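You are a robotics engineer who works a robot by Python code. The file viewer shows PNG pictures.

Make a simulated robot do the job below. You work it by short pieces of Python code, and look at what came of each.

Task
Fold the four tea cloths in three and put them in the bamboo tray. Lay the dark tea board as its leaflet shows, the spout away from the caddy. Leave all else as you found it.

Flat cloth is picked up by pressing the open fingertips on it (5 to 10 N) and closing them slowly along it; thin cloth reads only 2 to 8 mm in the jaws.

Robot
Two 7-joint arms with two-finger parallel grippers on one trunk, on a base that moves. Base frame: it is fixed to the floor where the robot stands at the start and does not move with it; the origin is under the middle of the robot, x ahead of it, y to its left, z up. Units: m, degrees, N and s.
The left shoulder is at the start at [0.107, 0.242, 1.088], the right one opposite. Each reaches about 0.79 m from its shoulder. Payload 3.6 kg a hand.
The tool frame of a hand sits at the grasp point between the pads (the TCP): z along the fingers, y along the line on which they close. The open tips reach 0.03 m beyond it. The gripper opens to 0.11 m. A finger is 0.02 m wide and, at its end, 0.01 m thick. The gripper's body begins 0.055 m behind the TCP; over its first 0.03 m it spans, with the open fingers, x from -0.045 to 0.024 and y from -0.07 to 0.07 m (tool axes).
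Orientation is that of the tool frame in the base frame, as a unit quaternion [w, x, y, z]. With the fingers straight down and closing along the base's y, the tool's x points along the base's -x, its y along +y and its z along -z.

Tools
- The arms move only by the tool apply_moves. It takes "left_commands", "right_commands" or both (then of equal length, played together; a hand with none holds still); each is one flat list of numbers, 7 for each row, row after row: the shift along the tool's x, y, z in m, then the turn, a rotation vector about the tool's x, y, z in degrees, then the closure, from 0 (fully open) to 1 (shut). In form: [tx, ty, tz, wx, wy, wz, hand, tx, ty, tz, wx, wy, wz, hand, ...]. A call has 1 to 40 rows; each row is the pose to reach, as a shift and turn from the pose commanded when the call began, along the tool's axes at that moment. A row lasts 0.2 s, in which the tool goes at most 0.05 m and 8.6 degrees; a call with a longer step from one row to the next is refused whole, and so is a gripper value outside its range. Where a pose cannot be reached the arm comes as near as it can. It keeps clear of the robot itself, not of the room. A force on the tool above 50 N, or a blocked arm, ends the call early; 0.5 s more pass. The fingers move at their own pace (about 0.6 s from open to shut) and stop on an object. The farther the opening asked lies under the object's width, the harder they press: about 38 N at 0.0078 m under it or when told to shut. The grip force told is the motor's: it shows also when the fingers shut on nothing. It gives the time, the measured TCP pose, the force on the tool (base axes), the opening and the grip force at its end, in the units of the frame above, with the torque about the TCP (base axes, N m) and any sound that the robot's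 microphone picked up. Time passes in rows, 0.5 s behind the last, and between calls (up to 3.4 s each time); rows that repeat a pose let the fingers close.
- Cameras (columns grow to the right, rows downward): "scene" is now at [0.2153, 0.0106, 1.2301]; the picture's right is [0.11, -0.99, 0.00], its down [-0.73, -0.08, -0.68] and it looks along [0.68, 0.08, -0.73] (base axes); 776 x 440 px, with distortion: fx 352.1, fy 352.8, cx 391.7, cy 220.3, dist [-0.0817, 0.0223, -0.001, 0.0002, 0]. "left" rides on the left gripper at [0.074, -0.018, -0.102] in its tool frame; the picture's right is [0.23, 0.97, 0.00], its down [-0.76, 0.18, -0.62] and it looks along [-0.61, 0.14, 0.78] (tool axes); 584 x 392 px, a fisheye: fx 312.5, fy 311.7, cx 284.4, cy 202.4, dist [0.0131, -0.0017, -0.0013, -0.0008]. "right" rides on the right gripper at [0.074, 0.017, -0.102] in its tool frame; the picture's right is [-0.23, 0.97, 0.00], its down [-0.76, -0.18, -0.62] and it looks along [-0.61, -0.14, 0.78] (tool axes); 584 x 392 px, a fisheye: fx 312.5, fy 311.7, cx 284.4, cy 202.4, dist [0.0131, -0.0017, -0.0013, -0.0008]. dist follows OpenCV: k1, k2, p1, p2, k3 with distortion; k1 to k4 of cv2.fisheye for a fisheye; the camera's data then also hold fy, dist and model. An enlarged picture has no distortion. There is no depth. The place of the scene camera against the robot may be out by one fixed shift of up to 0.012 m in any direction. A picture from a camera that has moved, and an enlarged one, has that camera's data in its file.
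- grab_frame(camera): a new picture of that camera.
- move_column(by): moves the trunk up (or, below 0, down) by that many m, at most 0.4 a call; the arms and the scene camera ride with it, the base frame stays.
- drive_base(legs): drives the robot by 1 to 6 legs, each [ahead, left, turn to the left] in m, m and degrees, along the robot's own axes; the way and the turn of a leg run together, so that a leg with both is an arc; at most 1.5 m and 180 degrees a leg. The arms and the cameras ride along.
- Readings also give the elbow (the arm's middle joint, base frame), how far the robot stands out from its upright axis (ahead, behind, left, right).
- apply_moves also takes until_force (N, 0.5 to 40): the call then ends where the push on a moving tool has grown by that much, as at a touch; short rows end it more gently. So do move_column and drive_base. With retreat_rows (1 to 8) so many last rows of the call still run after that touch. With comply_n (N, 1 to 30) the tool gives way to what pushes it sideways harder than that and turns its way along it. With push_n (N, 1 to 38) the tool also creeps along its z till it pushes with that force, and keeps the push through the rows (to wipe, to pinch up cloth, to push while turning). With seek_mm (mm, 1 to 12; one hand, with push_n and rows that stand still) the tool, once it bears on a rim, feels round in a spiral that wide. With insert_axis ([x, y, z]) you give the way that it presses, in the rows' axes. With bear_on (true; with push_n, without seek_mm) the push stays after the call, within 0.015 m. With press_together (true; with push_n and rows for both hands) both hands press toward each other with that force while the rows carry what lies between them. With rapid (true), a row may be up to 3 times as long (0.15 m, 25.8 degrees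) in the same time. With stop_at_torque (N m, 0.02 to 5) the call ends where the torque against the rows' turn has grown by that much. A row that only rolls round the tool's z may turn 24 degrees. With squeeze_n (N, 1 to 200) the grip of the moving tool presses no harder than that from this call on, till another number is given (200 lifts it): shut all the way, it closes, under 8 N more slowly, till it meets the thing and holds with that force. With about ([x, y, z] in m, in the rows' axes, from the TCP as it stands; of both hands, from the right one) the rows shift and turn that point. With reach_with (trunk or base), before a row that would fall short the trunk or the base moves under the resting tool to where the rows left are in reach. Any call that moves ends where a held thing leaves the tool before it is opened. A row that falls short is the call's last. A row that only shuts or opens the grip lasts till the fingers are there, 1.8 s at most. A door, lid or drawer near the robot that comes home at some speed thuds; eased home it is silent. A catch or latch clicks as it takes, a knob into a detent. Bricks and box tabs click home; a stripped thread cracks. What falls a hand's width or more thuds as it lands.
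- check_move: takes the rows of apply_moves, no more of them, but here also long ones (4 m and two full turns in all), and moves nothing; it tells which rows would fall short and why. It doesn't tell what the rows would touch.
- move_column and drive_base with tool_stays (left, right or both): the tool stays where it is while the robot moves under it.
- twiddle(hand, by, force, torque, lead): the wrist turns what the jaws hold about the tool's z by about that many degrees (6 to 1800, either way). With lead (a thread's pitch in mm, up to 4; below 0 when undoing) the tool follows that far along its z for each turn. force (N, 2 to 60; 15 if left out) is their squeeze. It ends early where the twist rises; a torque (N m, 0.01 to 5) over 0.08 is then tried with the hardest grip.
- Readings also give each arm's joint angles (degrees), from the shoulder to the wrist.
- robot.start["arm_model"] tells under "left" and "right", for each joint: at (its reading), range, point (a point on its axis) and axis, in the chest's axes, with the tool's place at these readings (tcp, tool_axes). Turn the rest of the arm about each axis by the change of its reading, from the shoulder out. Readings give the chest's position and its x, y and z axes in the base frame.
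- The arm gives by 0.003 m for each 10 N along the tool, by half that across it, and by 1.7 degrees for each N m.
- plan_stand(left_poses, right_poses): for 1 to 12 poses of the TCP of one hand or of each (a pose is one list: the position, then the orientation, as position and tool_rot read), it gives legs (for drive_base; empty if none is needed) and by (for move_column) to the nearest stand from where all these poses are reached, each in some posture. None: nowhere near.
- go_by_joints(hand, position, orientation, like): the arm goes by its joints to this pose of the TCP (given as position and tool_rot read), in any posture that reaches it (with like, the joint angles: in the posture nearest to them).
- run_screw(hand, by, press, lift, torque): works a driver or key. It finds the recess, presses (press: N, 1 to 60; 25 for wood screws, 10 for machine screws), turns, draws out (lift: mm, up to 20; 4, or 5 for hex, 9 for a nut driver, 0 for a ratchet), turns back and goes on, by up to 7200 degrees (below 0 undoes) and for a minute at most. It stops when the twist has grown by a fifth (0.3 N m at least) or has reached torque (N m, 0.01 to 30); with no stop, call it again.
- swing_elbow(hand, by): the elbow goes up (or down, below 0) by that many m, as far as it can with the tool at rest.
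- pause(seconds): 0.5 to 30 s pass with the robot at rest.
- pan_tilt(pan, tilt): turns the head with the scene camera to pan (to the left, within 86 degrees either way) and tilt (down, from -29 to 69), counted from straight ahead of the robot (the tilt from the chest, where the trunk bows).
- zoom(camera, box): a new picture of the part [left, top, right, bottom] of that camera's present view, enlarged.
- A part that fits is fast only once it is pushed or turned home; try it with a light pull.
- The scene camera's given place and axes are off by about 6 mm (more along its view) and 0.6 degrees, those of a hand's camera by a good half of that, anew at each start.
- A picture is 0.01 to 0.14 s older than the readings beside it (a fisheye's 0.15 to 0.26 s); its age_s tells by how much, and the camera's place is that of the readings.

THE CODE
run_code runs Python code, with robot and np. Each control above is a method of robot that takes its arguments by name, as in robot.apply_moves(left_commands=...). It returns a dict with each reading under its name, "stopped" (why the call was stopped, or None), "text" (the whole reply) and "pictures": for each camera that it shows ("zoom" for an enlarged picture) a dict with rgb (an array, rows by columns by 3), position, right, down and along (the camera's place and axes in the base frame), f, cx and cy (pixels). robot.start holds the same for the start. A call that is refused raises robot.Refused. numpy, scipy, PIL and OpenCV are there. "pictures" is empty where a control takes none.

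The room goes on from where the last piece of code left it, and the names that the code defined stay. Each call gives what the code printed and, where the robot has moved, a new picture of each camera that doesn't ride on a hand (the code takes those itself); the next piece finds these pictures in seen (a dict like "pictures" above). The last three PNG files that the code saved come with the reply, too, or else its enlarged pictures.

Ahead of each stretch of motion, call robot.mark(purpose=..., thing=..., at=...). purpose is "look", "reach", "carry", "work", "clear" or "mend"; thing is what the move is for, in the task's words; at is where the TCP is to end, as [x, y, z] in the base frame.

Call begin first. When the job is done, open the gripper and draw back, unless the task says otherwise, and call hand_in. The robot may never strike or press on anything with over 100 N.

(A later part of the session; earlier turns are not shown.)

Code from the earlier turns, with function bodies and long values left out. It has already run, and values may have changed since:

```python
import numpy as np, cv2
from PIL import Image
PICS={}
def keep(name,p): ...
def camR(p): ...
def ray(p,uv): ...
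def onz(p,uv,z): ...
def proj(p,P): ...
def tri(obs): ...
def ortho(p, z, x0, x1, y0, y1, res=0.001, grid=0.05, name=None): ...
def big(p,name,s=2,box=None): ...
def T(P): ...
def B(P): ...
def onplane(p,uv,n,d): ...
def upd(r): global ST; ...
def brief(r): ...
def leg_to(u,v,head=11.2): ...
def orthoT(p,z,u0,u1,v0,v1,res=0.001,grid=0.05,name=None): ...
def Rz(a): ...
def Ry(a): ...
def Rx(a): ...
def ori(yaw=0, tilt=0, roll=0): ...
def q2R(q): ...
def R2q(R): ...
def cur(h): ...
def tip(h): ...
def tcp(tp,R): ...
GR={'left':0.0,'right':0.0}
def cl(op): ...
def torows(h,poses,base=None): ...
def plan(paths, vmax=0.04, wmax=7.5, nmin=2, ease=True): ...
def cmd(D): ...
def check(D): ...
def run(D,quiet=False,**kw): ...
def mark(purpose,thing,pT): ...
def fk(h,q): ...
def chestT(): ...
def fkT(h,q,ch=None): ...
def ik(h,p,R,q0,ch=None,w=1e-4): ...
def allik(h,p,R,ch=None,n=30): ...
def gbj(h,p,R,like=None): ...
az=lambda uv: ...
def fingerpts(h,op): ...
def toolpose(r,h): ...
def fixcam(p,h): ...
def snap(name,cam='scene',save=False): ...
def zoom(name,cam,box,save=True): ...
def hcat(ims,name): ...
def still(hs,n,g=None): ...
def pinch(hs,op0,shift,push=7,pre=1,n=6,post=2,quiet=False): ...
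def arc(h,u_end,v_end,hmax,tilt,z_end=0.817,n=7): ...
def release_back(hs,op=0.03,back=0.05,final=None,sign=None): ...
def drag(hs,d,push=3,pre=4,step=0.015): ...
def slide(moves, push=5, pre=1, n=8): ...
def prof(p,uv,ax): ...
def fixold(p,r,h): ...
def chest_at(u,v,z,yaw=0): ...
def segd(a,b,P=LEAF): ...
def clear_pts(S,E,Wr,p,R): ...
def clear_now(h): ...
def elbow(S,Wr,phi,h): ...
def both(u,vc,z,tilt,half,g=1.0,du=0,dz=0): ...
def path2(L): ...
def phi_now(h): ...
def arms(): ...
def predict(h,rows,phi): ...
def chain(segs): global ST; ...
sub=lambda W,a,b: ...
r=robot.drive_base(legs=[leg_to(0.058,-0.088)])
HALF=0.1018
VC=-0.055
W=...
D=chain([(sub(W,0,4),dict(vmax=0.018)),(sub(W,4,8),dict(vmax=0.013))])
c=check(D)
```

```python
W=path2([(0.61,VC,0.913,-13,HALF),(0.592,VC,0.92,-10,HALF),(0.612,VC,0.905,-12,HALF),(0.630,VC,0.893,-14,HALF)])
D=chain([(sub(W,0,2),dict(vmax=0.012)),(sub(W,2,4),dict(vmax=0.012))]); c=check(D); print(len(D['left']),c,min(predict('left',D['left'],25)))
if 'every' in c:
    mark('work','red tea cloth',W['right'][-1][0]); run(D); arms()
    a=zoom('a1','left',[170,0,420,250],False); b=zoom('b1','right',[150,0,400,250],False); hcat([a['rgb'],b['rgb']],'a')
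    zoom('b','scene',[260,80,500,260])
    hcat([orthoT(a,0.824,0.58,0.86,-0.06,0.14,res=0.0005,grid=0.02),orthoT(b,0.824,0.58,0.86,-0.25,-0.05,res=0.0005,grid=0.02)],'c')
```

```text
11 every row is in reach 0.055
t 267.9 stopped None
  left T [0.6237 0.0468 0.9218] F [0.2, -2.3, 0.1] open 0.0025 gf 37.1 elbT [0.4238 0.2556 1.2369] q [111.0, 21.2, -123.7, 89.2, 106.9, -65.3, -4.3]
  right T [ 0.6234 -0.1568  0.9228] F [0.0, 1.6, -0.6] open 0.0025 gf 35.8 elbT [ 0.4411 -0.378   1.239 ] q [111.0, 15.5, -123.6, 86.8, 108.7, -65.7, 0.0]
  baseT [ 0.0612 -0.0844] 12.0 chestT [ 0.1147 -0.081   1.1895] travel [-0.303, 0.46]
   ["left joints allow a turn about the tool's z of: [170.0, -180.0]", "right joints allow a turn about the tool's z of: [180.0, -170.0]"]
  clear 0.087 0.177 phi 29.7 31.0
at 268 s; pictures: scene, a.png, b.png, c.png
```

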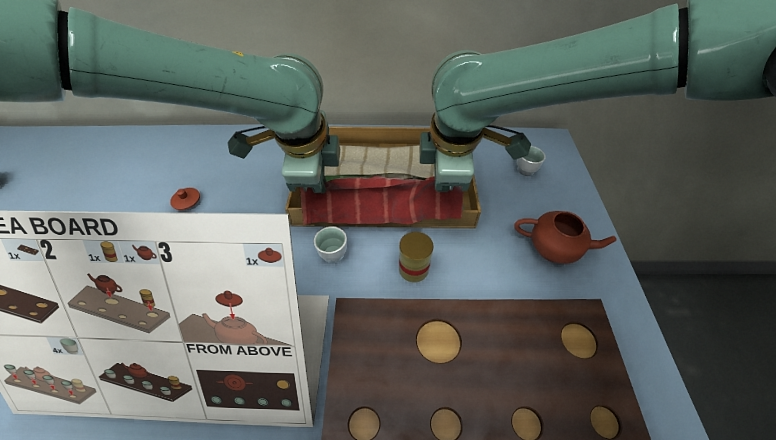

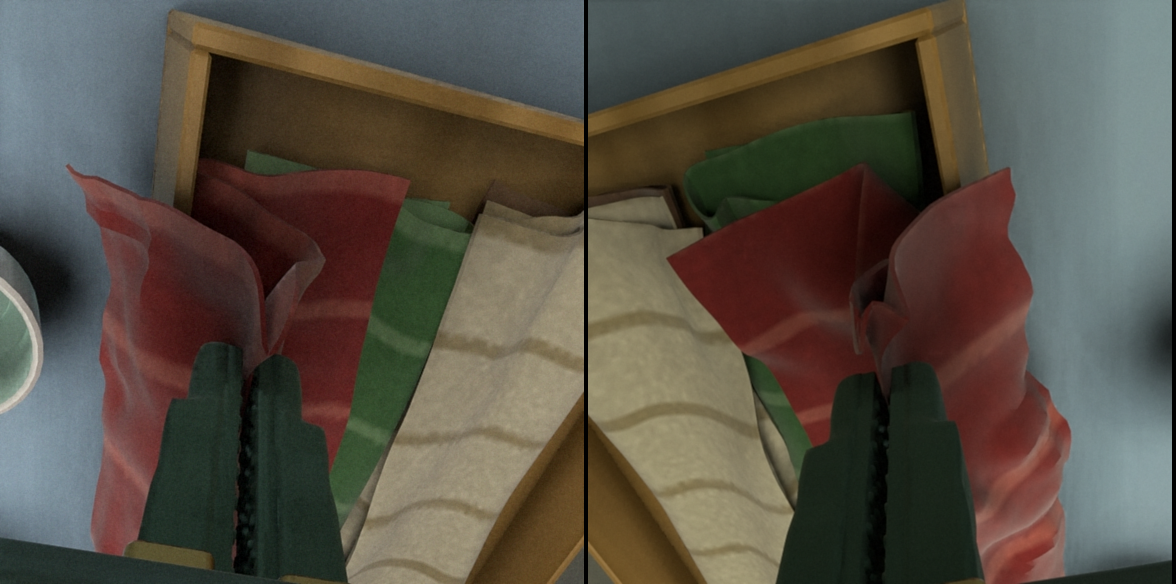

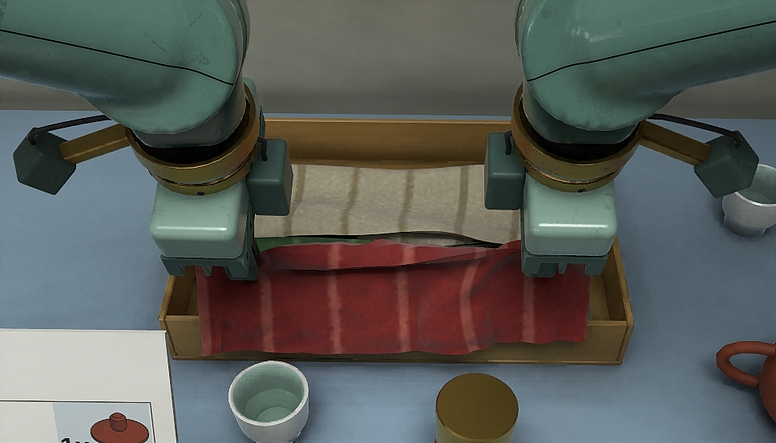

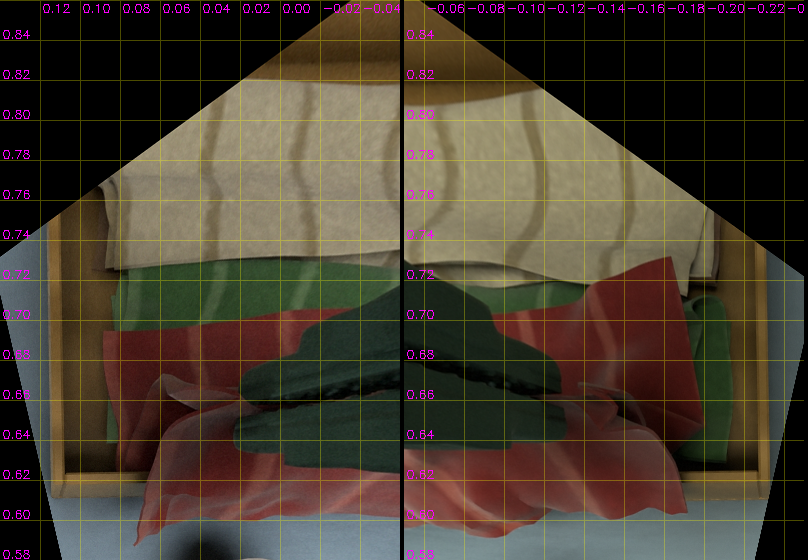

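```python
W=path2([(0.66,VC,0.88,-13,HALF),(0.688,VC,0.858,-11,HALF),(0.704,VC,0.835,-10,HALF)])
D=plan(W,vmax=0.012); c=check(D); print(c,min(predict('left',D['left'],25)))
if 'every' in c:
    mark('work','red tea cloth',W['right'][-1][0]); run(D); arms()
    snap('l5','left'); snap('r5','right'); hcat([PICS['l5']['rgb'],PICS['r5']['rgb']],'a')
    zoom('b','scene',[260,80,500,260])
```

```text
every row is in reach 0.053
t 270.7 stopped None
  left T [0.6984 0.0465 0.8652] F [0.0, -2.0, 0.1] open 0.0025 gf 37.6 elbT [0.4402 0.1942 1.1611] q [95.9, 10.0, -117.7, 53.1, 117.0, -69.0, -28.2]
  right T [ 0.6988 -0.1577  0.8644] F [-0.4, 1.7, 0.1] open 0.0025 gf 35.2 elbT [ 0.4492 -0.3214  1.157 ] q [95.1, 5.5, -117.1, 50.4, 116.6, -70.0, -23.3]
  baseT [ 0.0612 -0.0844] 12.0 chestT [ 0.114  -0.0811  1.1899] travel [-0.303, 0.46]
   ["left joints allow a turn about the tool's z of: [140.0, -210.0]", "right joints allow a turn about the tool's z of: [200.0, -150.0]"]
  clear 0.054 0.234 phi 24.8 24.1
at 271 s; pictures: scene, a.png, b.png
```

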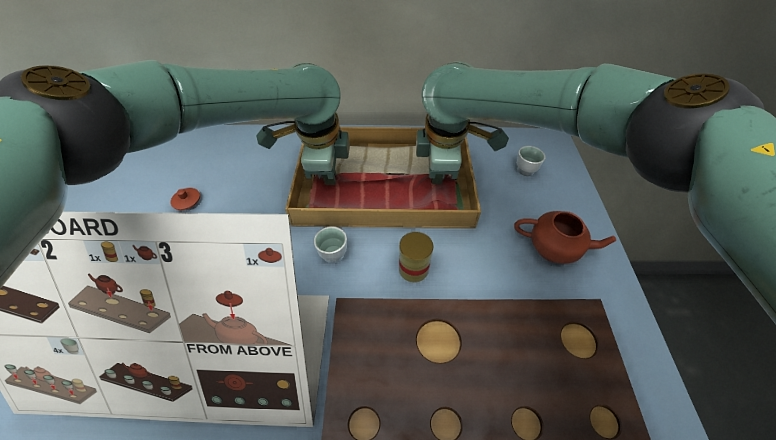

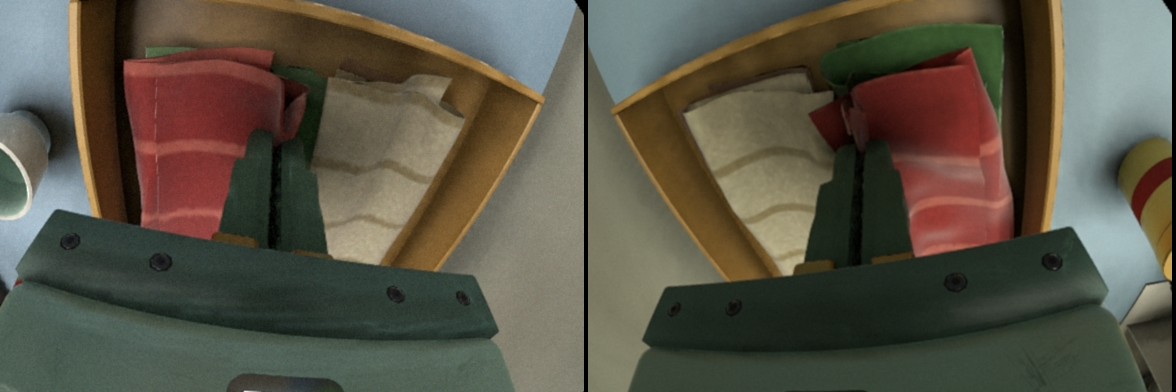

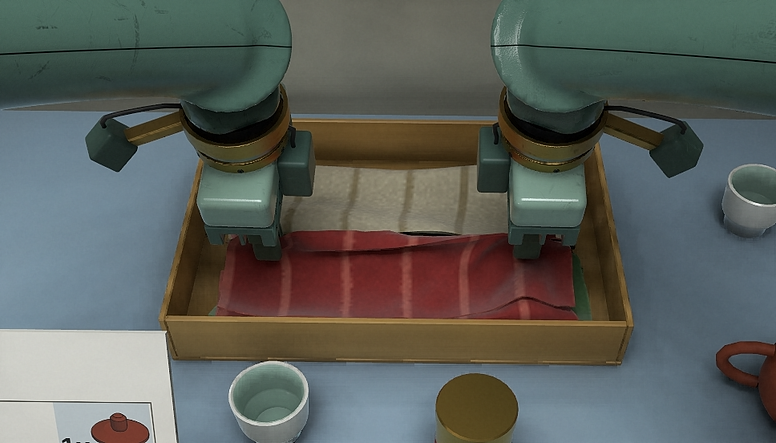

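```python
g=cl(0.02)
W=path2([(0.709,VC,0.838,-11,HALF,g),(0.727,VC,0.841,-14,HALF,g),(0.747,VC,0.845,-18,HALF,g),(0.752,VC,0.877,-20,HALF,g),(0.725,VC,0.97,-22,HALF+0.035,g),(0.66,VC,1.08,-25,HALF+0.07,g)])
D=chain([(sub(W,0,1),dict(vmax=0.01,nmin=3,ease=False)),(sub(W,1,4),dict(vmax=0.013,ease=False)),(sub(W,4,6),dict(vmax=0.035))])
c=check(D); print(len(D['left']),c,min(predict('left',D['left'],22)))
if 'every' in c:
    mark('clear','red tea cloth',W['right'][-1][0]); run(D); arms()
    Z=zoom('b','scene',[275,100,495,240])
    a=zoom('a1','left',[130,10,350,230],False); b=zoom('b1','right',[210,20,430,240],False); hcat([a['rgb'],b['rgb']],'a')
    hcat([orthoT(a,0.826,0.6,0.86,-0.06,0.14,res=0.0005,grid=0.02),orthoT(b,0.826,0.6,0.86,-0.25,-0.05,res=0.0005,grid=0.02)],'c')
```

```text
18 every row is in reach 0.042
t 275.6 stopped None
  left T [0.6481 0.1157 1.1064] F [-0.1, -0.5, -0.1] open 0.0199 gf 0.1 elbT [0.3647 0.3182 1.3222] q [131.3, 34.0, -119.8, 94.7, 116.4, -75.5, -11.9]
  right T [ 0.649  -0.2257  1.1076] F [0.6, -0.7, -0.4] open 0.0202 gf 0.1 elbT [ 0.3864 -0.4424  1.3341] q [132.3, 27.8, -120.8, 93.6, 118.4, -75.5, -6.3]
  baseT [ 0.0612 -0.0844] 12.0 chestT [ 0.1146 -0.0811  1.1884] travel [-0.303, 0.46]
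   ["left joints allow a turn about the tool's z of: [170.0, -200.0]", "right joints allow a turn about the tool's z of: [190.0, -180.0]"]
  clear 0.116 0.244 phi 25.9 30.1
at 276 s; pictures: scene, b.png, a.png, c.png
```

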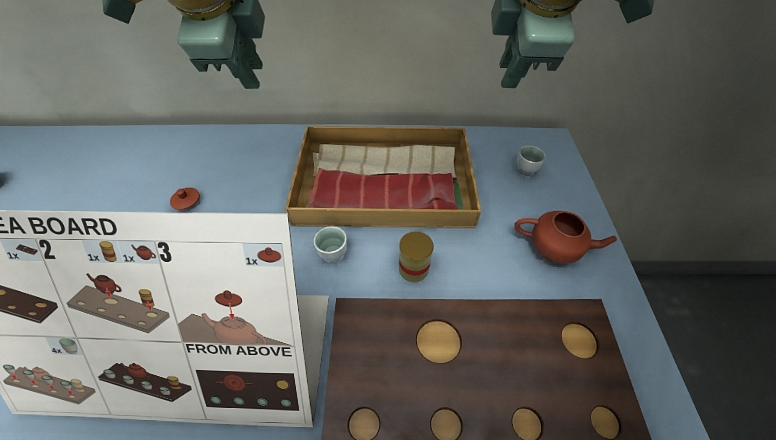

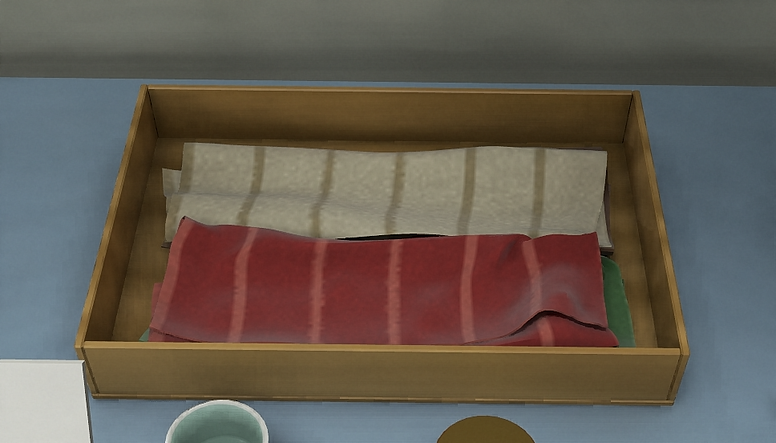

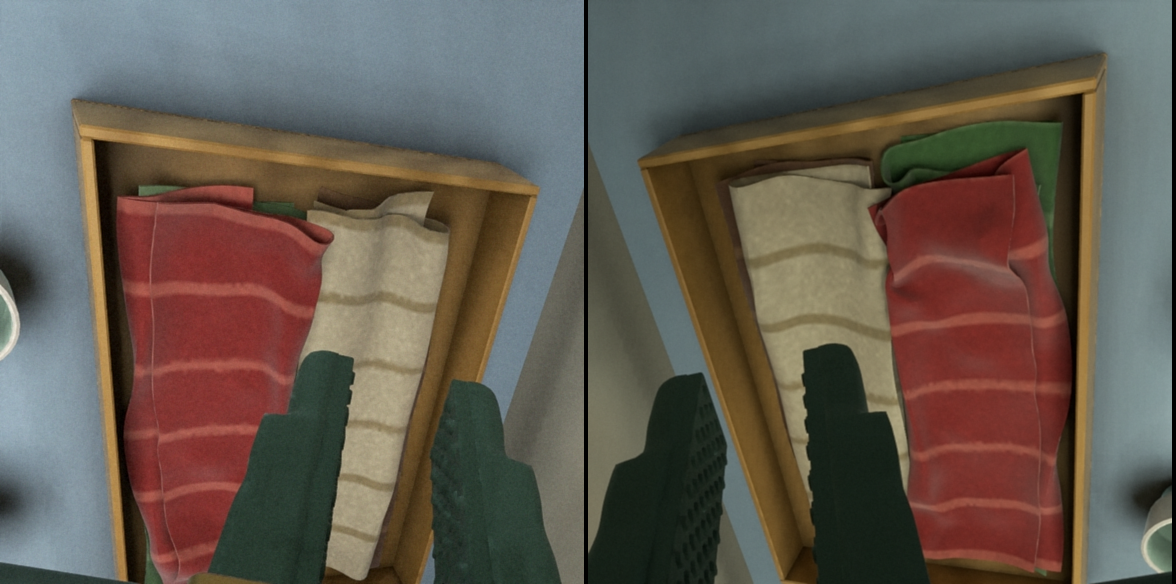

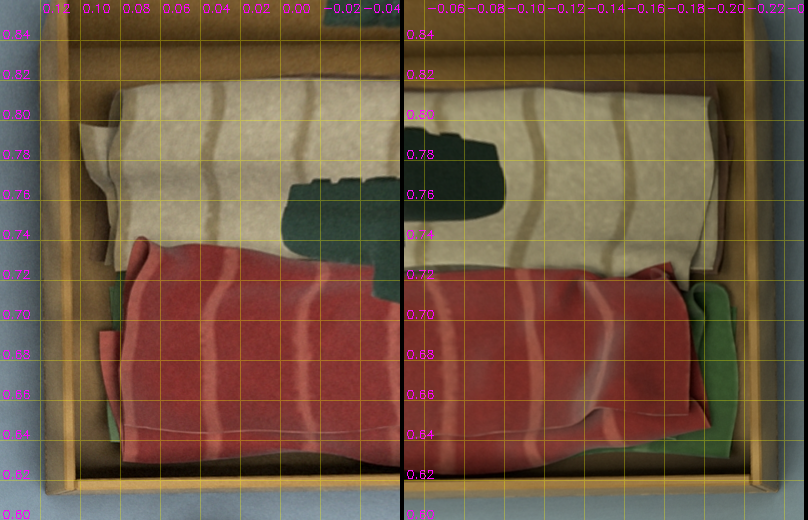

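```python
zoom('pot1','scene',[495,135,635,280]); zoom('cad1','scene',[300,215,460,300]); 
p=snap('r6','right'); c=proj(p,B([0.60,-0.36,0.84]))[0]; print(c)
Image.fromarray(PICS['brd0']['rgb']).save('brd0.png')
```

```text
[407.4849 -78.3023]
at 276 s; pictures: pot1.png, cad1.png, brd0.png
```

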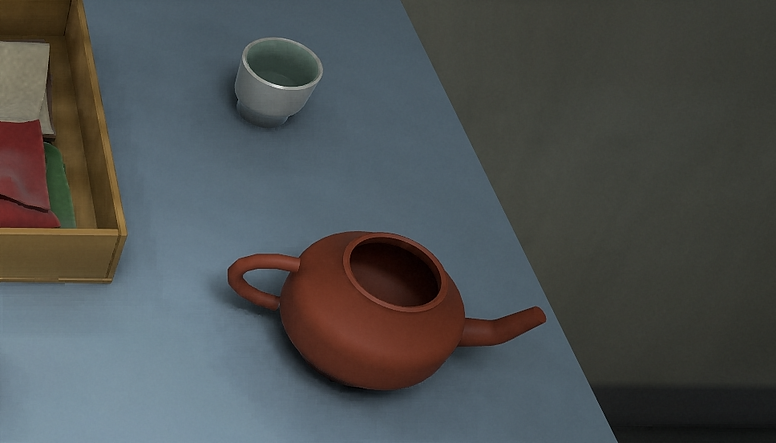

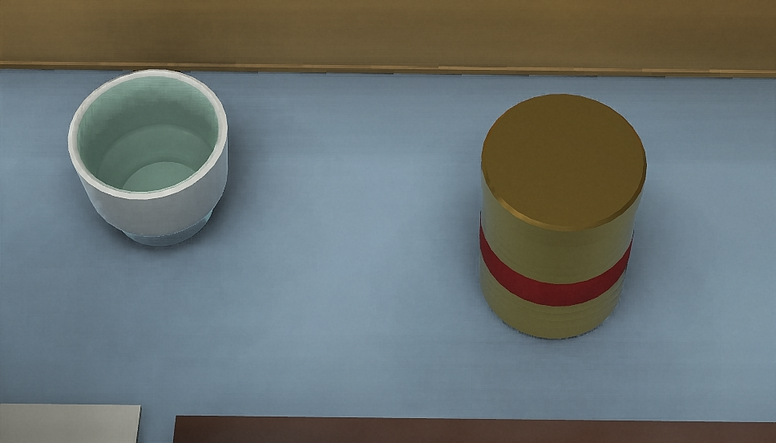

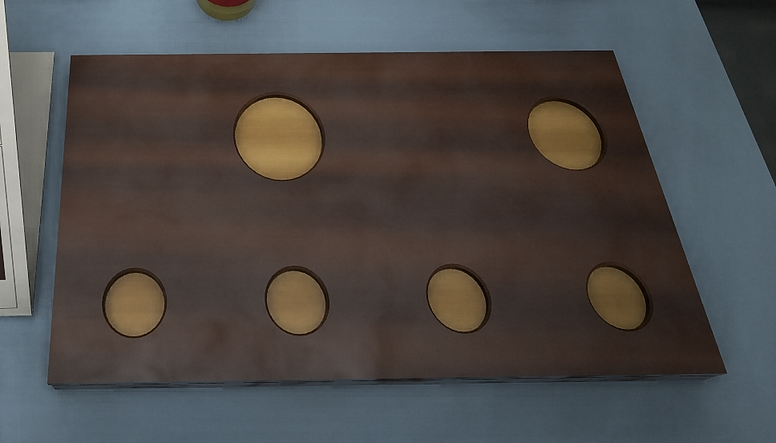

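```python
def circ(P):
    P=np.array(P)[:,:2]; A=np.c_[2*P,np.ones(len(P))]; s=np.linalg.lstsq(A,(P**2).sum(1),rcond=None)[0]; c=s[:2]; r=np.sqrt(s[2]+c@c)
    return c,r,float(np.abs(np.linalg.norm(P-c,axis=1)-r).max())
def ring(c,r,z,n=72):
    a=np.linspace(0,2*np.pi,n); return B(np.c_[c[0]+r*np.cos(a),c[1]+r*np.sin(a),np.full(n,z)])
def overlay(p,rings,name=None,s=1):
    im=cv2.resize(p['rgb'],None,fx=s,fy=s,interpolation=cv2.INTER_CUBIC) if s!=1 else p['rgb'].copy()
    for R_ in rings:
        cv2.polylines(im,[(((proj(p,R_)+0.5)*s-0.5)*16).round().astype(np.int32)],False,(0,255,255),1,cv2.LINE_AA,4)
    if name: Image.fromarray(im).save(name+'.png')
    return im
def yellow_blobs(p,minA=150):
    hsv=cv2.cvtColor(p['rgb'],cv2.COLOR_RGB2HSV); im=p['rgb'].astype(int)
    m=((hsv[...,0]>12)&(hsv[...,0]<28)&(hsv[...,1]>80)&(hsv[...,2]>85)).astype(np.uint8)
    m=cv2.morphologyEx(m,cv2.MORPH_OPEN,np.ones((3,3),np.uint8))
    return [c[:,0,:].astype(float) for c in cv2.findContours(m,cv2.RETR_EXTERNAL,cv2.CHAIN_APPROX_NONE)[0] if cv2.contourArea(c)>minA]
for nm,obs in [('brd far R',[(PICS['brd0'],(613,51)),(PICS['s0'],(635,271)),(PICS['s2'],(527,52)),(fixold(PICS['right0'],robot.start,'right'),(477,99))]),('brd far L',[(PICS['brd0'],(71,56)),(PICS['s0'],(347,293)),(PICS['s2'],(252,158))])]:
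    X,e=tri(obs); print(nm,T(X),np.round(e,4))
print('thick',T(onz(PICS['brd0'],[(48,384),(726,374)],0.821)),T(onz(PICS['brd0'],[(56,391)],0.802)))
Zb=PICS['brd0']
for c in yellow_blobs(Zb,800):
    for z in(0.821,0.814):
        P=T(onz(Zb,c,z)); print(z,np.round(P[:,0].min(),4),np.round(P[:,0].max(),4),np.round(P[:,1].min(),4),np.round(P[:,1].max(),4),end=' | ')
    print()
C=PICS['cad1']
print('caddy top',circ(T(onz(C,[(482,160),(563,94),(647,166),(566,231),(505,115),(625,118),(625,208),(503,205)],0.876))))
print('caddy bot',circ(T(onz(C,[(484,295),(510,327),(552,338),(590,330),(618,305)],0.802))))
print('cup rim',circ(T(onz(C,[(68,142),(152,69),(228,128),(143,200),(92,92),(205,86),(205,175),(88,181)],0.848))))
print('cup foot',circ(T(onz(C,[(122,231),(140,243),(163,246),(190,238),(210,218)],0.802))))
Pp=PICS['pot1']
for z in(0.865,0.875): print('pot rim',z,circ(T(onz(Pp,[(343,257),(380,233),(425,248),(447,286),(412,313),(365,297)],z))),'far cup',circ(T(onz(Pp,[(241,54),(272,38),(308,48),(323,72),(292,90),(256,79)],0.848))))
X,e=tri([(Pp,(395,272)),(fixold(PICS['right0'],robot.start,'right'),(531,204)),(PICS['s0'],(590,194))]); print('pot rim c',T(X),e)
X,e=tri([(Pp,(541,313)),(fixold(PICS['right1'],robot.start,'right'),(411,118)),(PICS['s0'],(637,207))]); print('spout',T(X),e)
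X,e=tri([(Pp,(228,274)),(fixold(PICS['right1'],robot.start,'right'),(490,116)),(PICS['s0'],(530,203))]); print('handle',T(X),e)
```

```text
brd far R [ 0.4642 -0.4111  0.8159] [0.0022 0.0032 0.0041 0.0028]
brd far L [0.4614 0.0073 0.824 ] [0.0023 0.0014 0.0028]
thick [[ 0.243   0.0084  0.821 ]
 [ 0.245  -0.4073  0.821 ]] [0.2417 0.0056 0.802 ]
0.821 0.2694 0.306 -0.0616 -0.0248 | 0.814 0.2707 0.3077 -0.0614 -0.0242 | 
0.821 0.2697 0.3064 -0.1652 -0.1289 | 0.814 0.271 0.3081 -0.1663 -0.1296 | 
0.821 0.27 0.3068 -0.2683 -0.2323 | 0.814 0.2713 0.3085 -0.2706 -0.2341 | 
0.821 0.271 0.3066 -0.367 -0.3366 | 0.814 0.2722 0.3083 -0.3704 -0.3396 | 
0.821 0.3728 0.422 -0.3744 -0.3255 | 0.814 0.3752 0.425 -0.3778 -0.3284 | 
0.821 0.3667 0.4268 -0.1743 -0.1127 | 0.814 0.3691 0.4299 -0.1754 -0.1132 | 
caddy top (array([ 0.5256, -0.1129]), np.float64(0.025835933079780674), 0.000547554856455898)
caddy bot (array([ 0.5277, -0.1126]), np.float64(0.02565544739159425), 0.0004115280223906184)
cup rim (array([0.5537, 0.0263]), np.float64(0.02695695132837379), 0.000516418098838952)
cup foot (array([0.555 , 0.0269]), np.float64(0.01839054223542585), 4.03174008588858e-05)
pot rim 0.865 (array([ 0.5775, -0.369 ]), np.float64(0.02773226908504064), 0.0003158252459472474) far cup (array([ 0.7686, -0.3567]), np.float64(0.0267493794019418), 0.0006337086873288572)
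pot rim 0.875 (array([ 0.5698, -0.3626]), np.float64(0.02712423862932048), 0.00030890077222787624) far cup (array([ 0.7686, -0.3567]), np.float64(0.0267493794019418), 0.0006337086873288572)
pot rim c [ 0.581  -0.3717  0.8632] [0.0019679263744827933, 0.00033983197020696904, 0.001838438264127022]
spout [ 0.5544 -0.445   0.8547] [0.0029825539181679104, 0.005462161265035498, 0.003027279826367727]
handle [ 0.6066 -0.2929  0.8276] [0.002789394944869309, 0.0031696710859433794, 0.00038266721513034025]
at 276 s; pictures: none, as the robot has not moved
```

```python
ZB=0.821
a=zoom('rc1','scene',[395,308,485,376],False); b=zoom('rc2','scene',[540,308,620,376],False)
hcat([overlay(a,[ring((0.399,-0.1435),0.032,ZB),ring((0.399,-0.1435),0.032,ZB-0.008)])[:,100:680],overlay(b,[ring((0.399,-0.352),0.0275,ZB),ring((0.399,-0.352),0.0275,ZB-0.008)])[:,100:680]],'a')
overlay(PICS['brd0'],[ring((0.2895,v),0.020,ZB) for v in(-0.0432,-0.147,-0.251,-0.3545)]+[ring((0.399,-0.1435),0.032,ZB),ring((0.399,-0.352),0.0275,ZB)],'b',s=2)
overlay(PICS['pot1'],[ring((0.58,-0.371),0.028,0.863),ring((0.58,-0.371),0.048,0.832),ring((0.58,-0.371),0.03,0.802)],'c',s=1.5);
```

```text
at 276 s; pictures: a.png, b.png, c.png
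```

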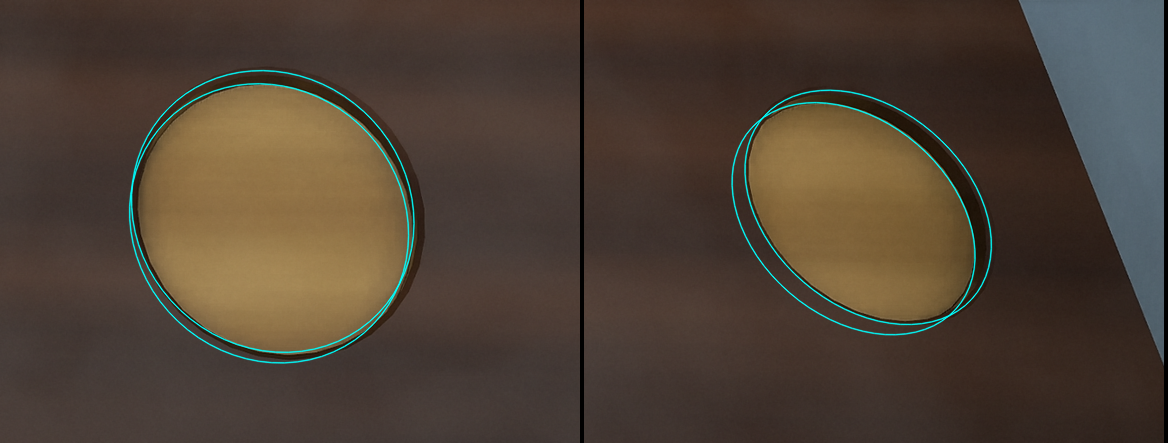

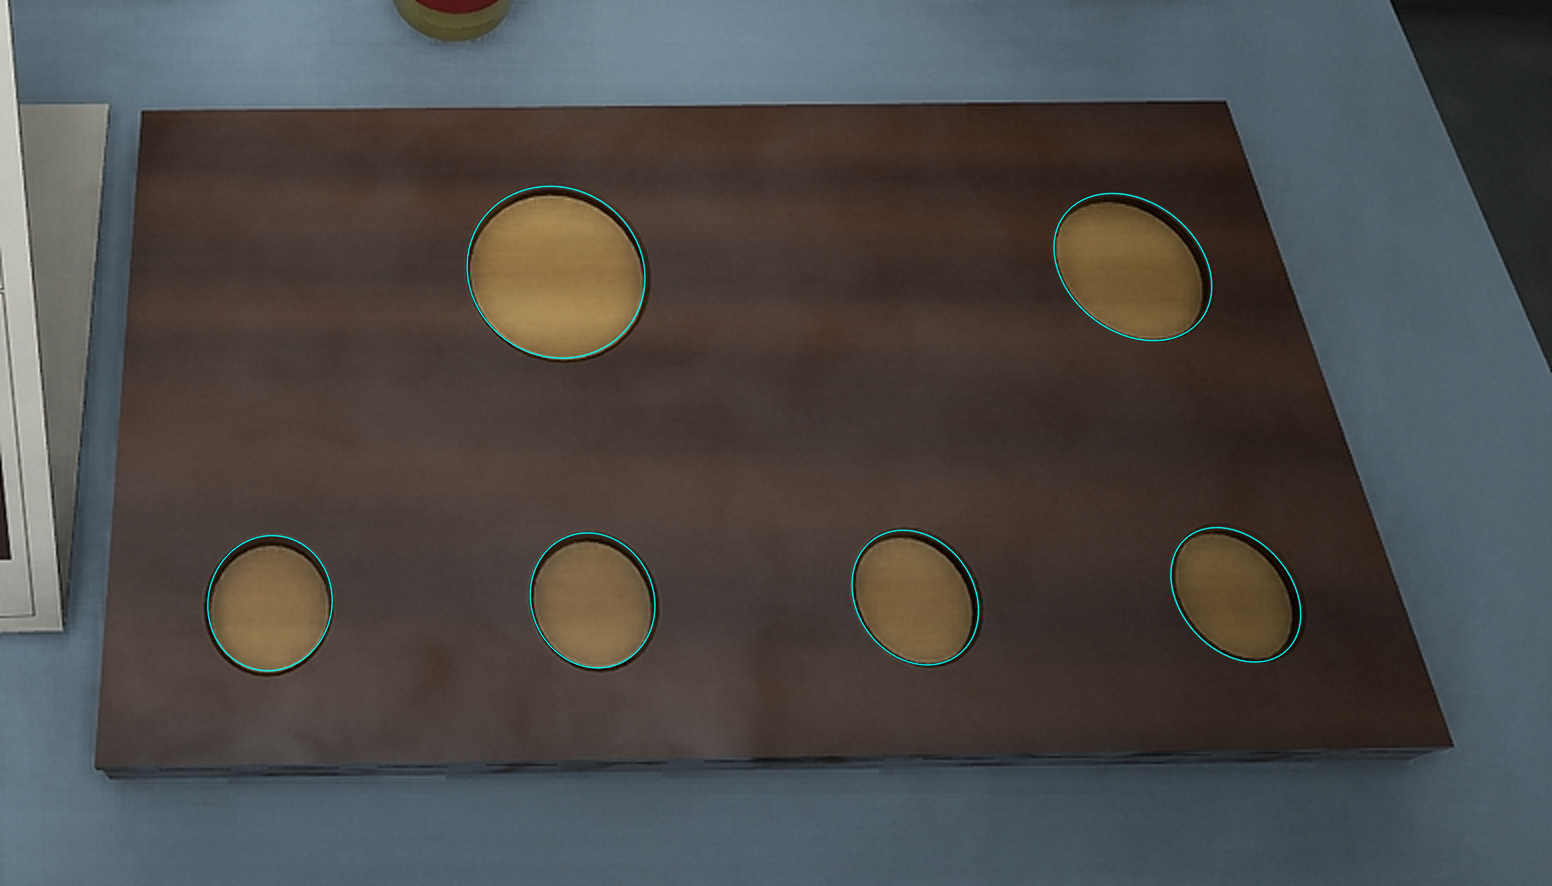

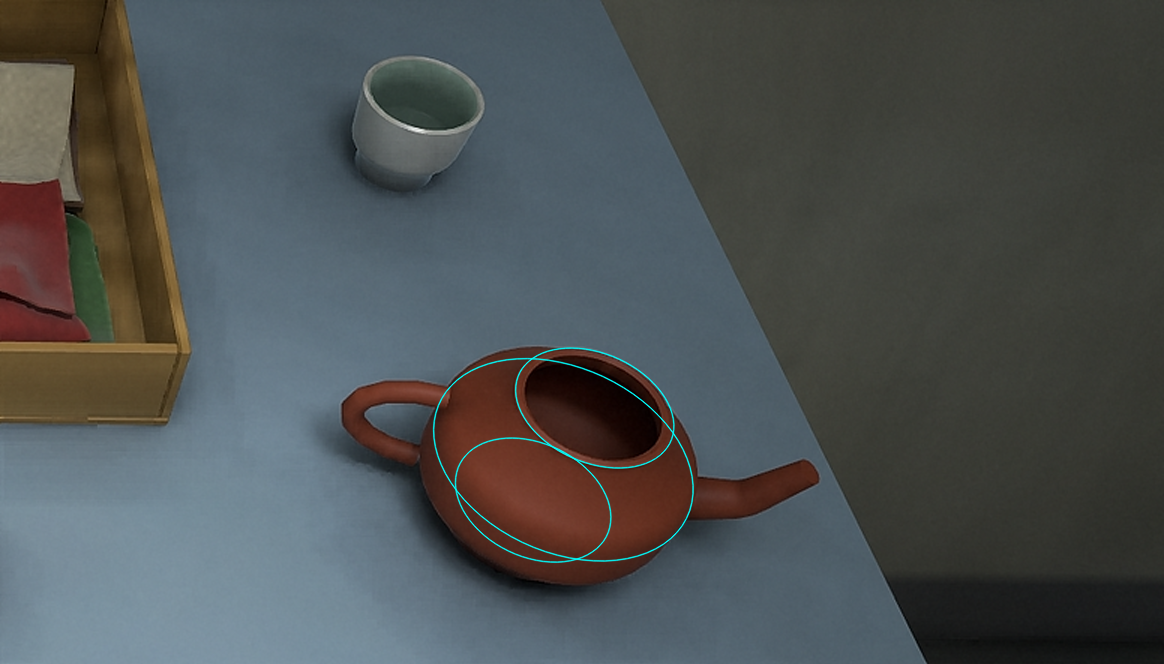

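```python
g=cl(0.078); RR=ori(90)
W={'right':[(tcp([0.56,-0.14,0.98],ori(90,-8)),ori(90,-8),g),(tcp([0.525,-0.113,0.895],RR),RR,g)]}
D=plan(W,vmax=0.035); c=check(D); print(c)
if 'every' in c:
    mark('reach','caddy',[0.525,-0.113,0.866]); run(D); arms()
    z=zoom('h1','right',[150,0,430,240],False)
    overlay(z,[ring((0.5265,-0.113),0.0257,0.875),ring((0.5265,-0.113),0.0257,0.801)],'a',s=1.5)
```

```text
every row is in reach
t 277.9 stopped None
  left T [0.6475 0.116  1.1071] F [-0.3, -0.2, 0.1] open 0.0199 gf 0.2 elbT [0.3648 0.3183 1.3231] q [131.1, 34.0, -119.9, 94.8, 116.2, -75.4, -11.8]
  right T [ 0.5256 -0.1124  0.925 ] F [0.1, 0.1, 0.0] open 0.0781 gf 0.0 elbT [ 0.4405 -0.3495  1.2589] q [114.5, 10.2, -124.0, 95.5, 124.0, -69.0, 6.4]
  baseT [ 0.0612 -0.0844] 12.0 chestT [ 0.1138 -0.081   1.1902] travel [-0.303, 0.46]
   ["right joints allow a turn about the tool's z of: [190.0, -200.0]"]
  clear 0.116 0.096 phi 26.0 33.4
at 278 s; pictures: scene, a.png
```

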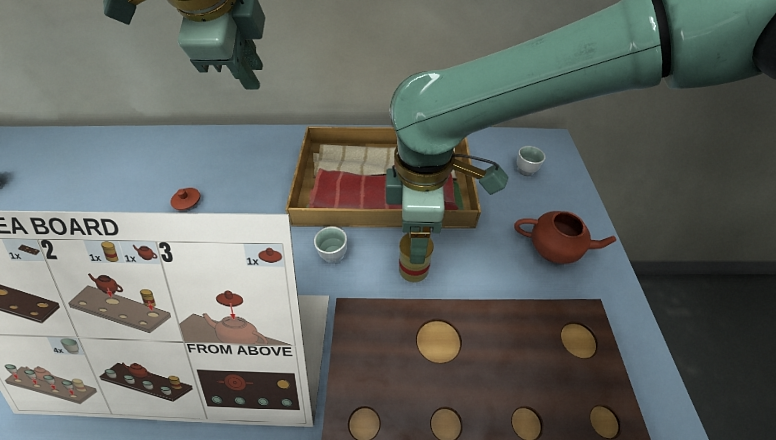

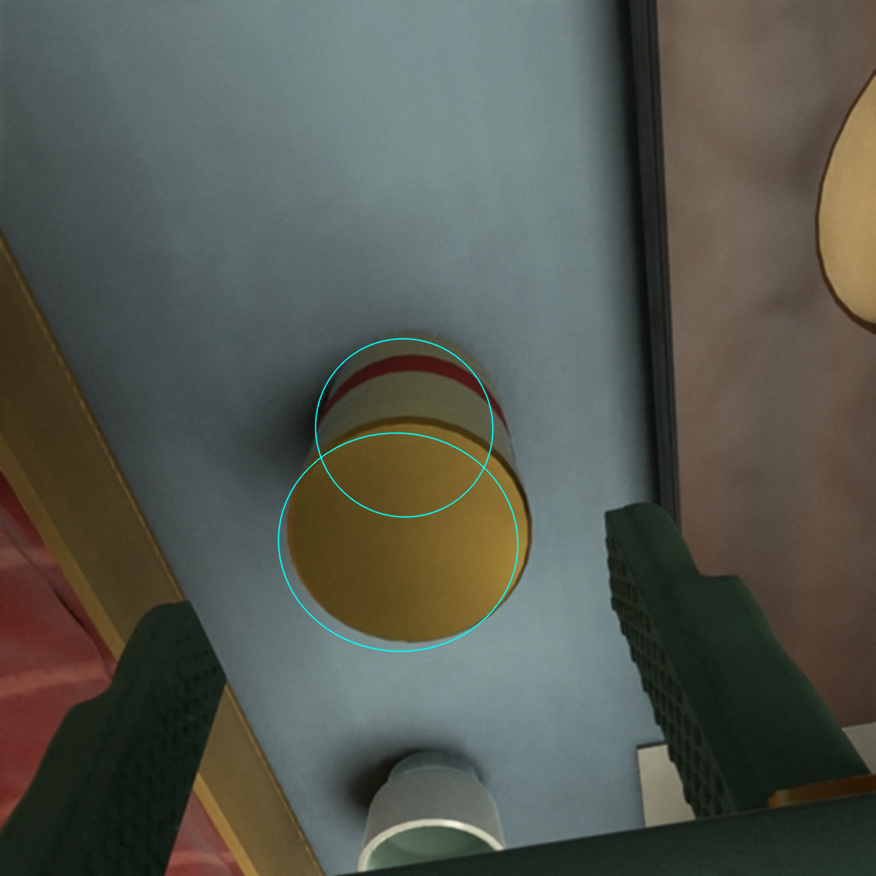

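```python
from scipy.optimize import brentq
def fitr(p,pts,r,s=1,zr=(0.79,0.92)):
    pts=(np.array(pts,float)+0.5)/s-0.5
    z=brentq(lambda z:circ(T(onz(p,pts,z)))[1]-r,*zr); c=circ(T(onz(p,pts,z))); return c[0],round(z,4),round(c[2],4)
def fitz(p,pts,z,s=1): return circ(T(onz(p,(np.array(pts,float)+0.5)/s-0.5,z)))
pts=[(287,525),(405,415),(532,525),(413,642),(322,447),(497,450),(498,607),(322,605)]
print(fitr(PICS['h1'],pts,0.0257,1.5),fitz(PICS['h1'],pts,0.874,1.5))
c=fitz(PICS['h1'],pts,0.874,1.5)[0]
D=plan({'right':[(tcp([c[0],c[1],0.875],RR),RR,g),(tcp([c[0],c[1],0.832],RR),RR,g)]},vmax=0.02)
mark('reach','caddy',D['right'][-1][0]); run(D,quiet=True)
def grip(h,sq,g=1.0,n=5): 
    return run({h:[(*cur(h),g)]*n},squeeze_n=sq)
r=grip('right',18)
z=zoom('h1','right',[150,30,430,270],False); p=cur('right')[0]
overlay(z,[ring(p,0.0257,0.874),ring(p,0.0257,0.801)],'a',s=1.5);
```

```text
(array([ 0.5231, -0.1163]), 0.8768, 0.0003) (array([ 0.5234, -0.1149]), np.float64(0.026189367286816548), 0.00028311111897547786)
t 281.9 stopped None
  left T [0.6475 0.1158 1.1069] F [-0.2, 0.0, -0.2] open 0.0199 gf 0.0 elbT [0.3648 0.3183 1.3231] q [131.1, 34.0, -119.9, 94.8, 116.2, -75.4, -11.9]
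  right T [ 0.5233 -0.115   0.8624] F [-0.5, -0.4, 1.5] open 0.0526 gf 18.8 elbT [ 0.4485 -0.3446  1.2139] q [106.4, 9.2, -126.2, 92.4, 115.5, -64.2, 6.1]
  baseT [ 0.0612 -0.0844] 12.0 chestT [ 0.1139 -0.0812  1.1901] travel [-0.303, 0.46]
   ["right joints allow a turn about the tool's z of: [180.0, -190.0]"]
at 282 s; pictures: scene, a.png
```

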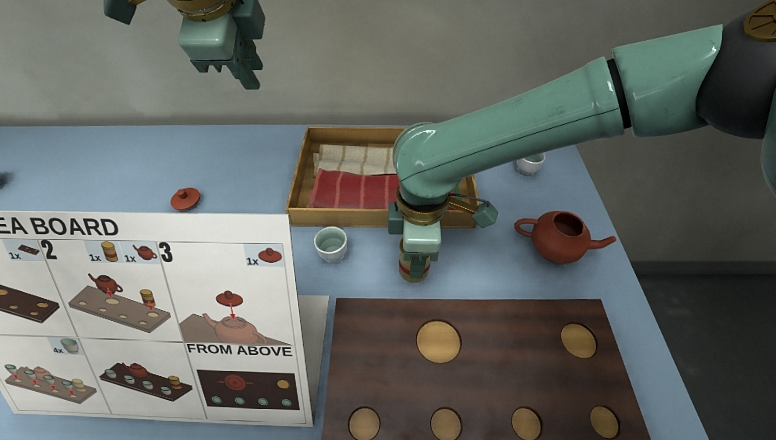

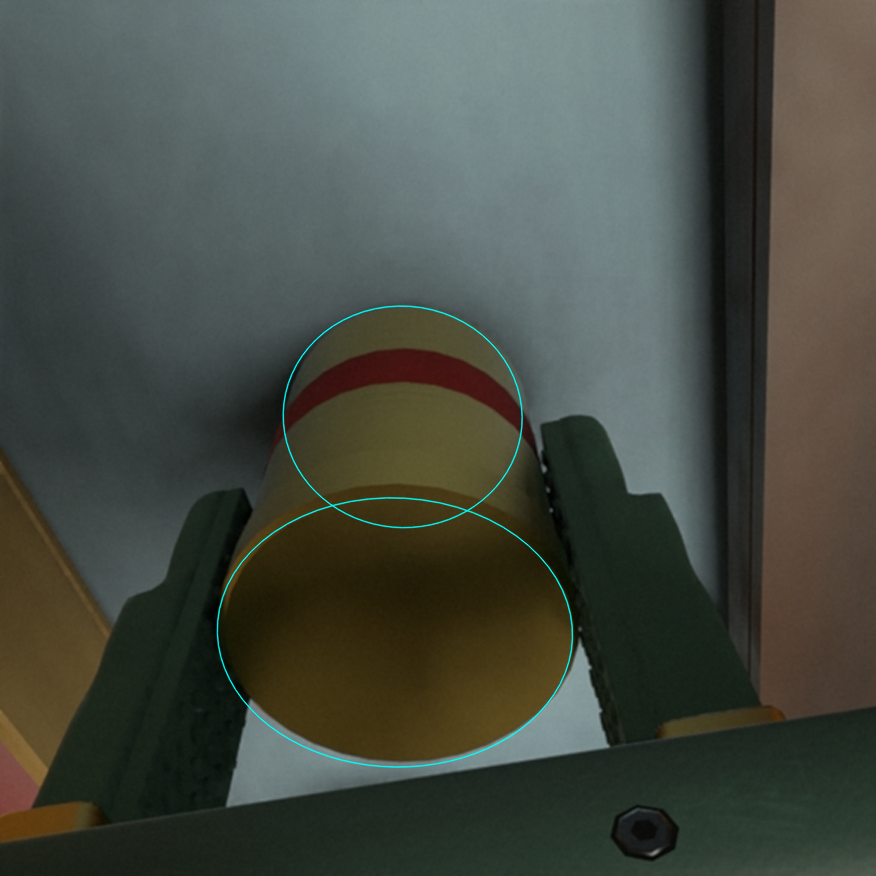

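```python
p=cur('right')[0]
W={'right':[(p+[-0.005,-0.005,0.045],RR,1.0),([0.42,-0.27,0.915],RR,1.0),([0.40,-0.315,0.905],RR,1.0)]}
D=plan(W,vmax=0.03); c=check(D); print(c)
if 'every' in c:
    mark('carry','caddy',[0.399,-0.353,0.875]); run(D)
    z=zoom('h1','right',[150,0,430,240],False)
    overlay(z,[ring((0.399,-0.353),0.0275,0.820)],'a',s=1.5)
```

```text
every row is in reach
t 284.5 stopped None
  left T [0.6476 0.1157 1.1069] F [-0.2, -0.4, -0.2] open 0.0199 gf 0.0 elbT [0.3635 0.3164 1.3258] q [132.0, 33.6, -121.1, 94.8, 116.8, -74.4, -12.3]
  right T [ 0.3998 -0.3145  0.9045] F [0.6, 0.0, -0.9] open 0.0526 gf 18.6 elbT [ 0.3264 -0.5713  1.2061] q [109.5, 58.0, -124.4, 136.6, 98.5, -81.5, 14.1]
  baseT [ 0.0612 -0.0844] 12.0 chestT [ 0.1143 -0.0812  1.1894] travel [-0.303, 0.46]
   ["right joints allow a turn about the tool's z of: [160.0, -180.0]"]
at 285 s; pictures: scene, a.png
```

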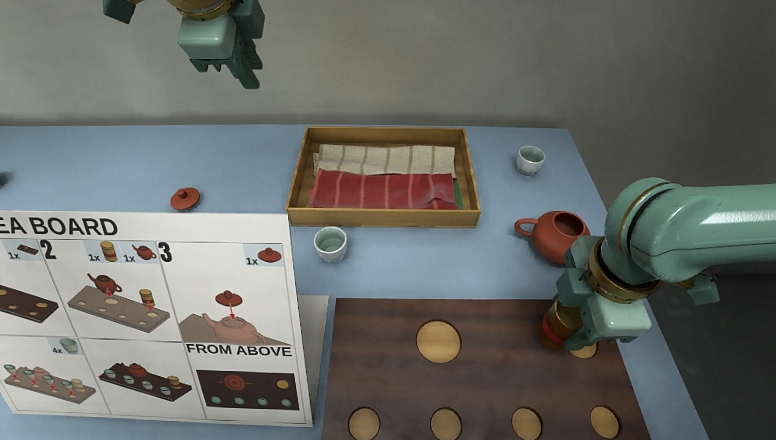

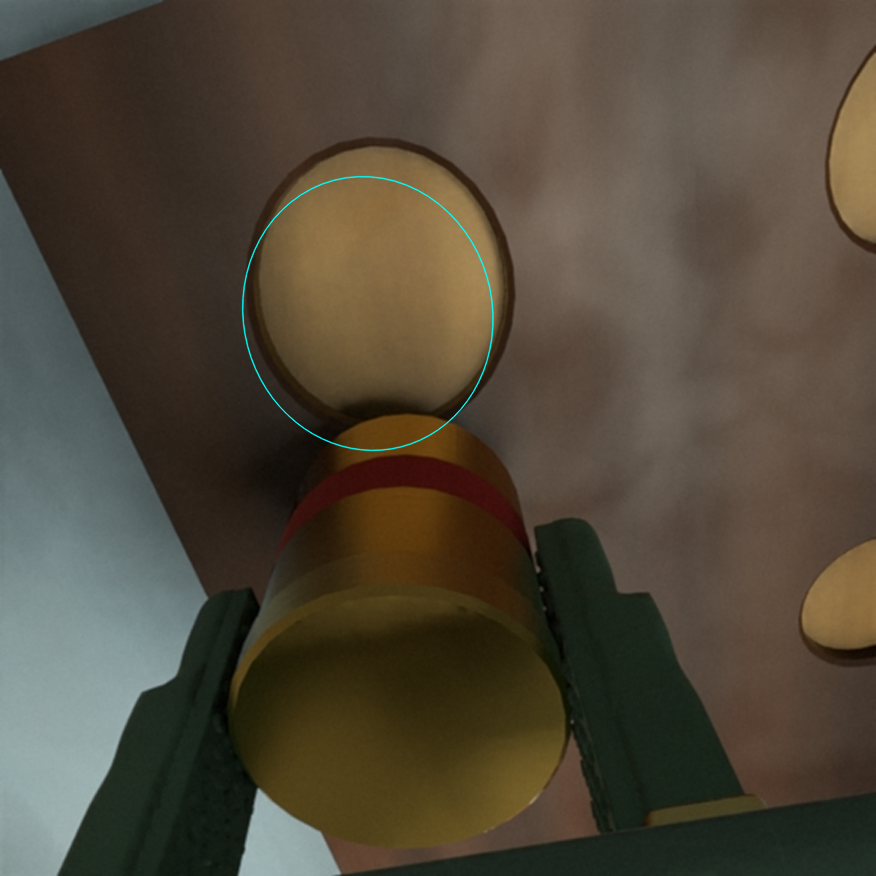

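```python
pts=[(380,137),(515,280),(248,285),(305,160),(470,170),(490,375),(285,390)]
for z in(0.819,0.821,0.824): print(z,fitz(PICS['h1'],pts,z,1.5))
p=cur('right')[0]
print('caddy bottom',fitz(PICS['h1'],[(315,460),(345,430),(405,414),(460,427),(500,462)],p[2]-0.0614,1.5),p)
c=fitz(PICS['h1'],pts,0.821,1.5)[0]
run(plan({'right':[([c[0],c[1],0.897],RR,1.0),([c[0],c[1],0.887],RR,1.0)]},vmax=0.015))
z=zoom('h1','right',[190,40,390,220],False); p=cur('right')[0]
overlay(z,[ring(p,0.0263,p[2]-0.0614),ring(c,0.0285,0.821)],'a',s=1.5);
```

```text
0.819 (array([ 0.3948, -0.357 ]), np.float64(0.02918418533762671), 0.0006740428653094488)
0.821 (array([ 0.3946, -0.3573]), np.float64(0.028872215710754726), 0.0006668375622048139)
0.824 (array([ 0.3944, -0.3578]), np.float64(0.02840426127043774), 0.0006560296075556575)
caddy bottom (array([ 0.3988, -0.3157]), np.float64(0.02480568550723851), 0.00016031361043457662) [ 0.3998 -0.3145  0.9045]
t 286.1 stopped None
  left T [0.6477 0.1156 1.1068] F [-0.2, -0.2, -0.3] open 0.0199 gf 0.0 elbT [0.3635 0.3164 1.3258] q [132.0, 33.6, -121.1, 94.8, 116.7, -74.4, -12.3]
  right T [ 0.3952 -0.3585  0.8874] F [0.4, 0.1, -1.0] open 0.0526 gf 18.7 elbT [ 0.2807 -0.6009  1.186 ] q [104.3, 68.3, -122.5, 135.4, 95.5, -82.8, 4.4]
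  baseT [ 0.0612 -0.0844] 12.0 chestT [ 0.1142 -0.0813  1.1898] travel [-0.303, 0.46]
   ["right joints allow a turn about the tool's z of: [160.0, -170.0]"]
at 286 s; pictures: scene, a.png
```

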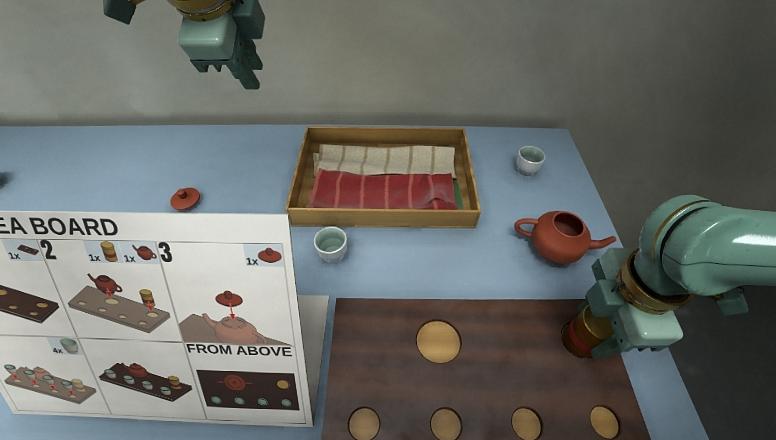

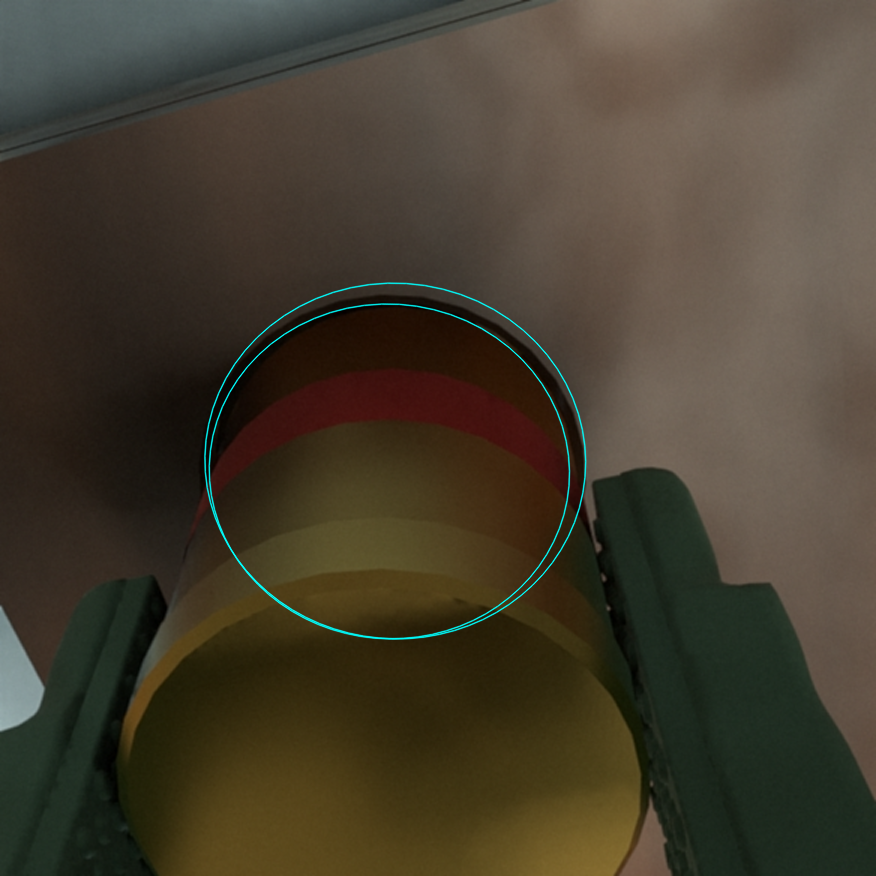

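```python
def lower(h,xy,z0,z1,f=4,R=None,step=0.004):
    R=cur(h)[1] if R is None else R; zs=np.arange(z0,z1-1e-6,-step)
    return run({h:[(np.array([xy[0],xy[1],z]),R,GR[h]) for z in zs]},until_force=f)
r=lower('right',(0.3948,-0.3556),0.886,0.868,R=RR)
print('bottom z',cur('right')[0][2]-0.0614)
z=zoom('h1','right',[190,40,390,220])
```

```text
t 287.3 stopped stopped in row 3 (right hand): the force on the tool changed by as much as was asked; the commanded pose now lies on the row's line, as far along as the tool got
  left T [0.6475 0.1155 1.1069] F [-0.2, -0.4, -0.2] open 0.0199 gf 0.1 elbT [0.3635 0.3164 1.3258] q [132.0, 33.6, -121.1, 94.8, 116.7, -74.4, -12.3]
  right T [ 0.3945 -0.3552  0.8846] F [1.9, -0.6, -1.0] open 0.0526 gf 18.3 elbT [ 0.2841 -0.5987  1.1839] q [103.6, 67.5, -122.5, 135.6, 94.4, -82.7, 5.6]
  baseT [ 0.0612 -0.0844] 12.0 chestT [ 0.1141 -0.0814  1.1898] travel [-0.303, 0.46]
   ["right joints allow a turn about the tool's z of: [160.0, -170.0]", "stopped in row 3 (right hand): the force on the tool changed by as much as was asked; the commanded pose now lies on the row's line, as far along as the tool got"]
bottom z 0.8232
at 287 s; pictures: scene, h1.png
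```

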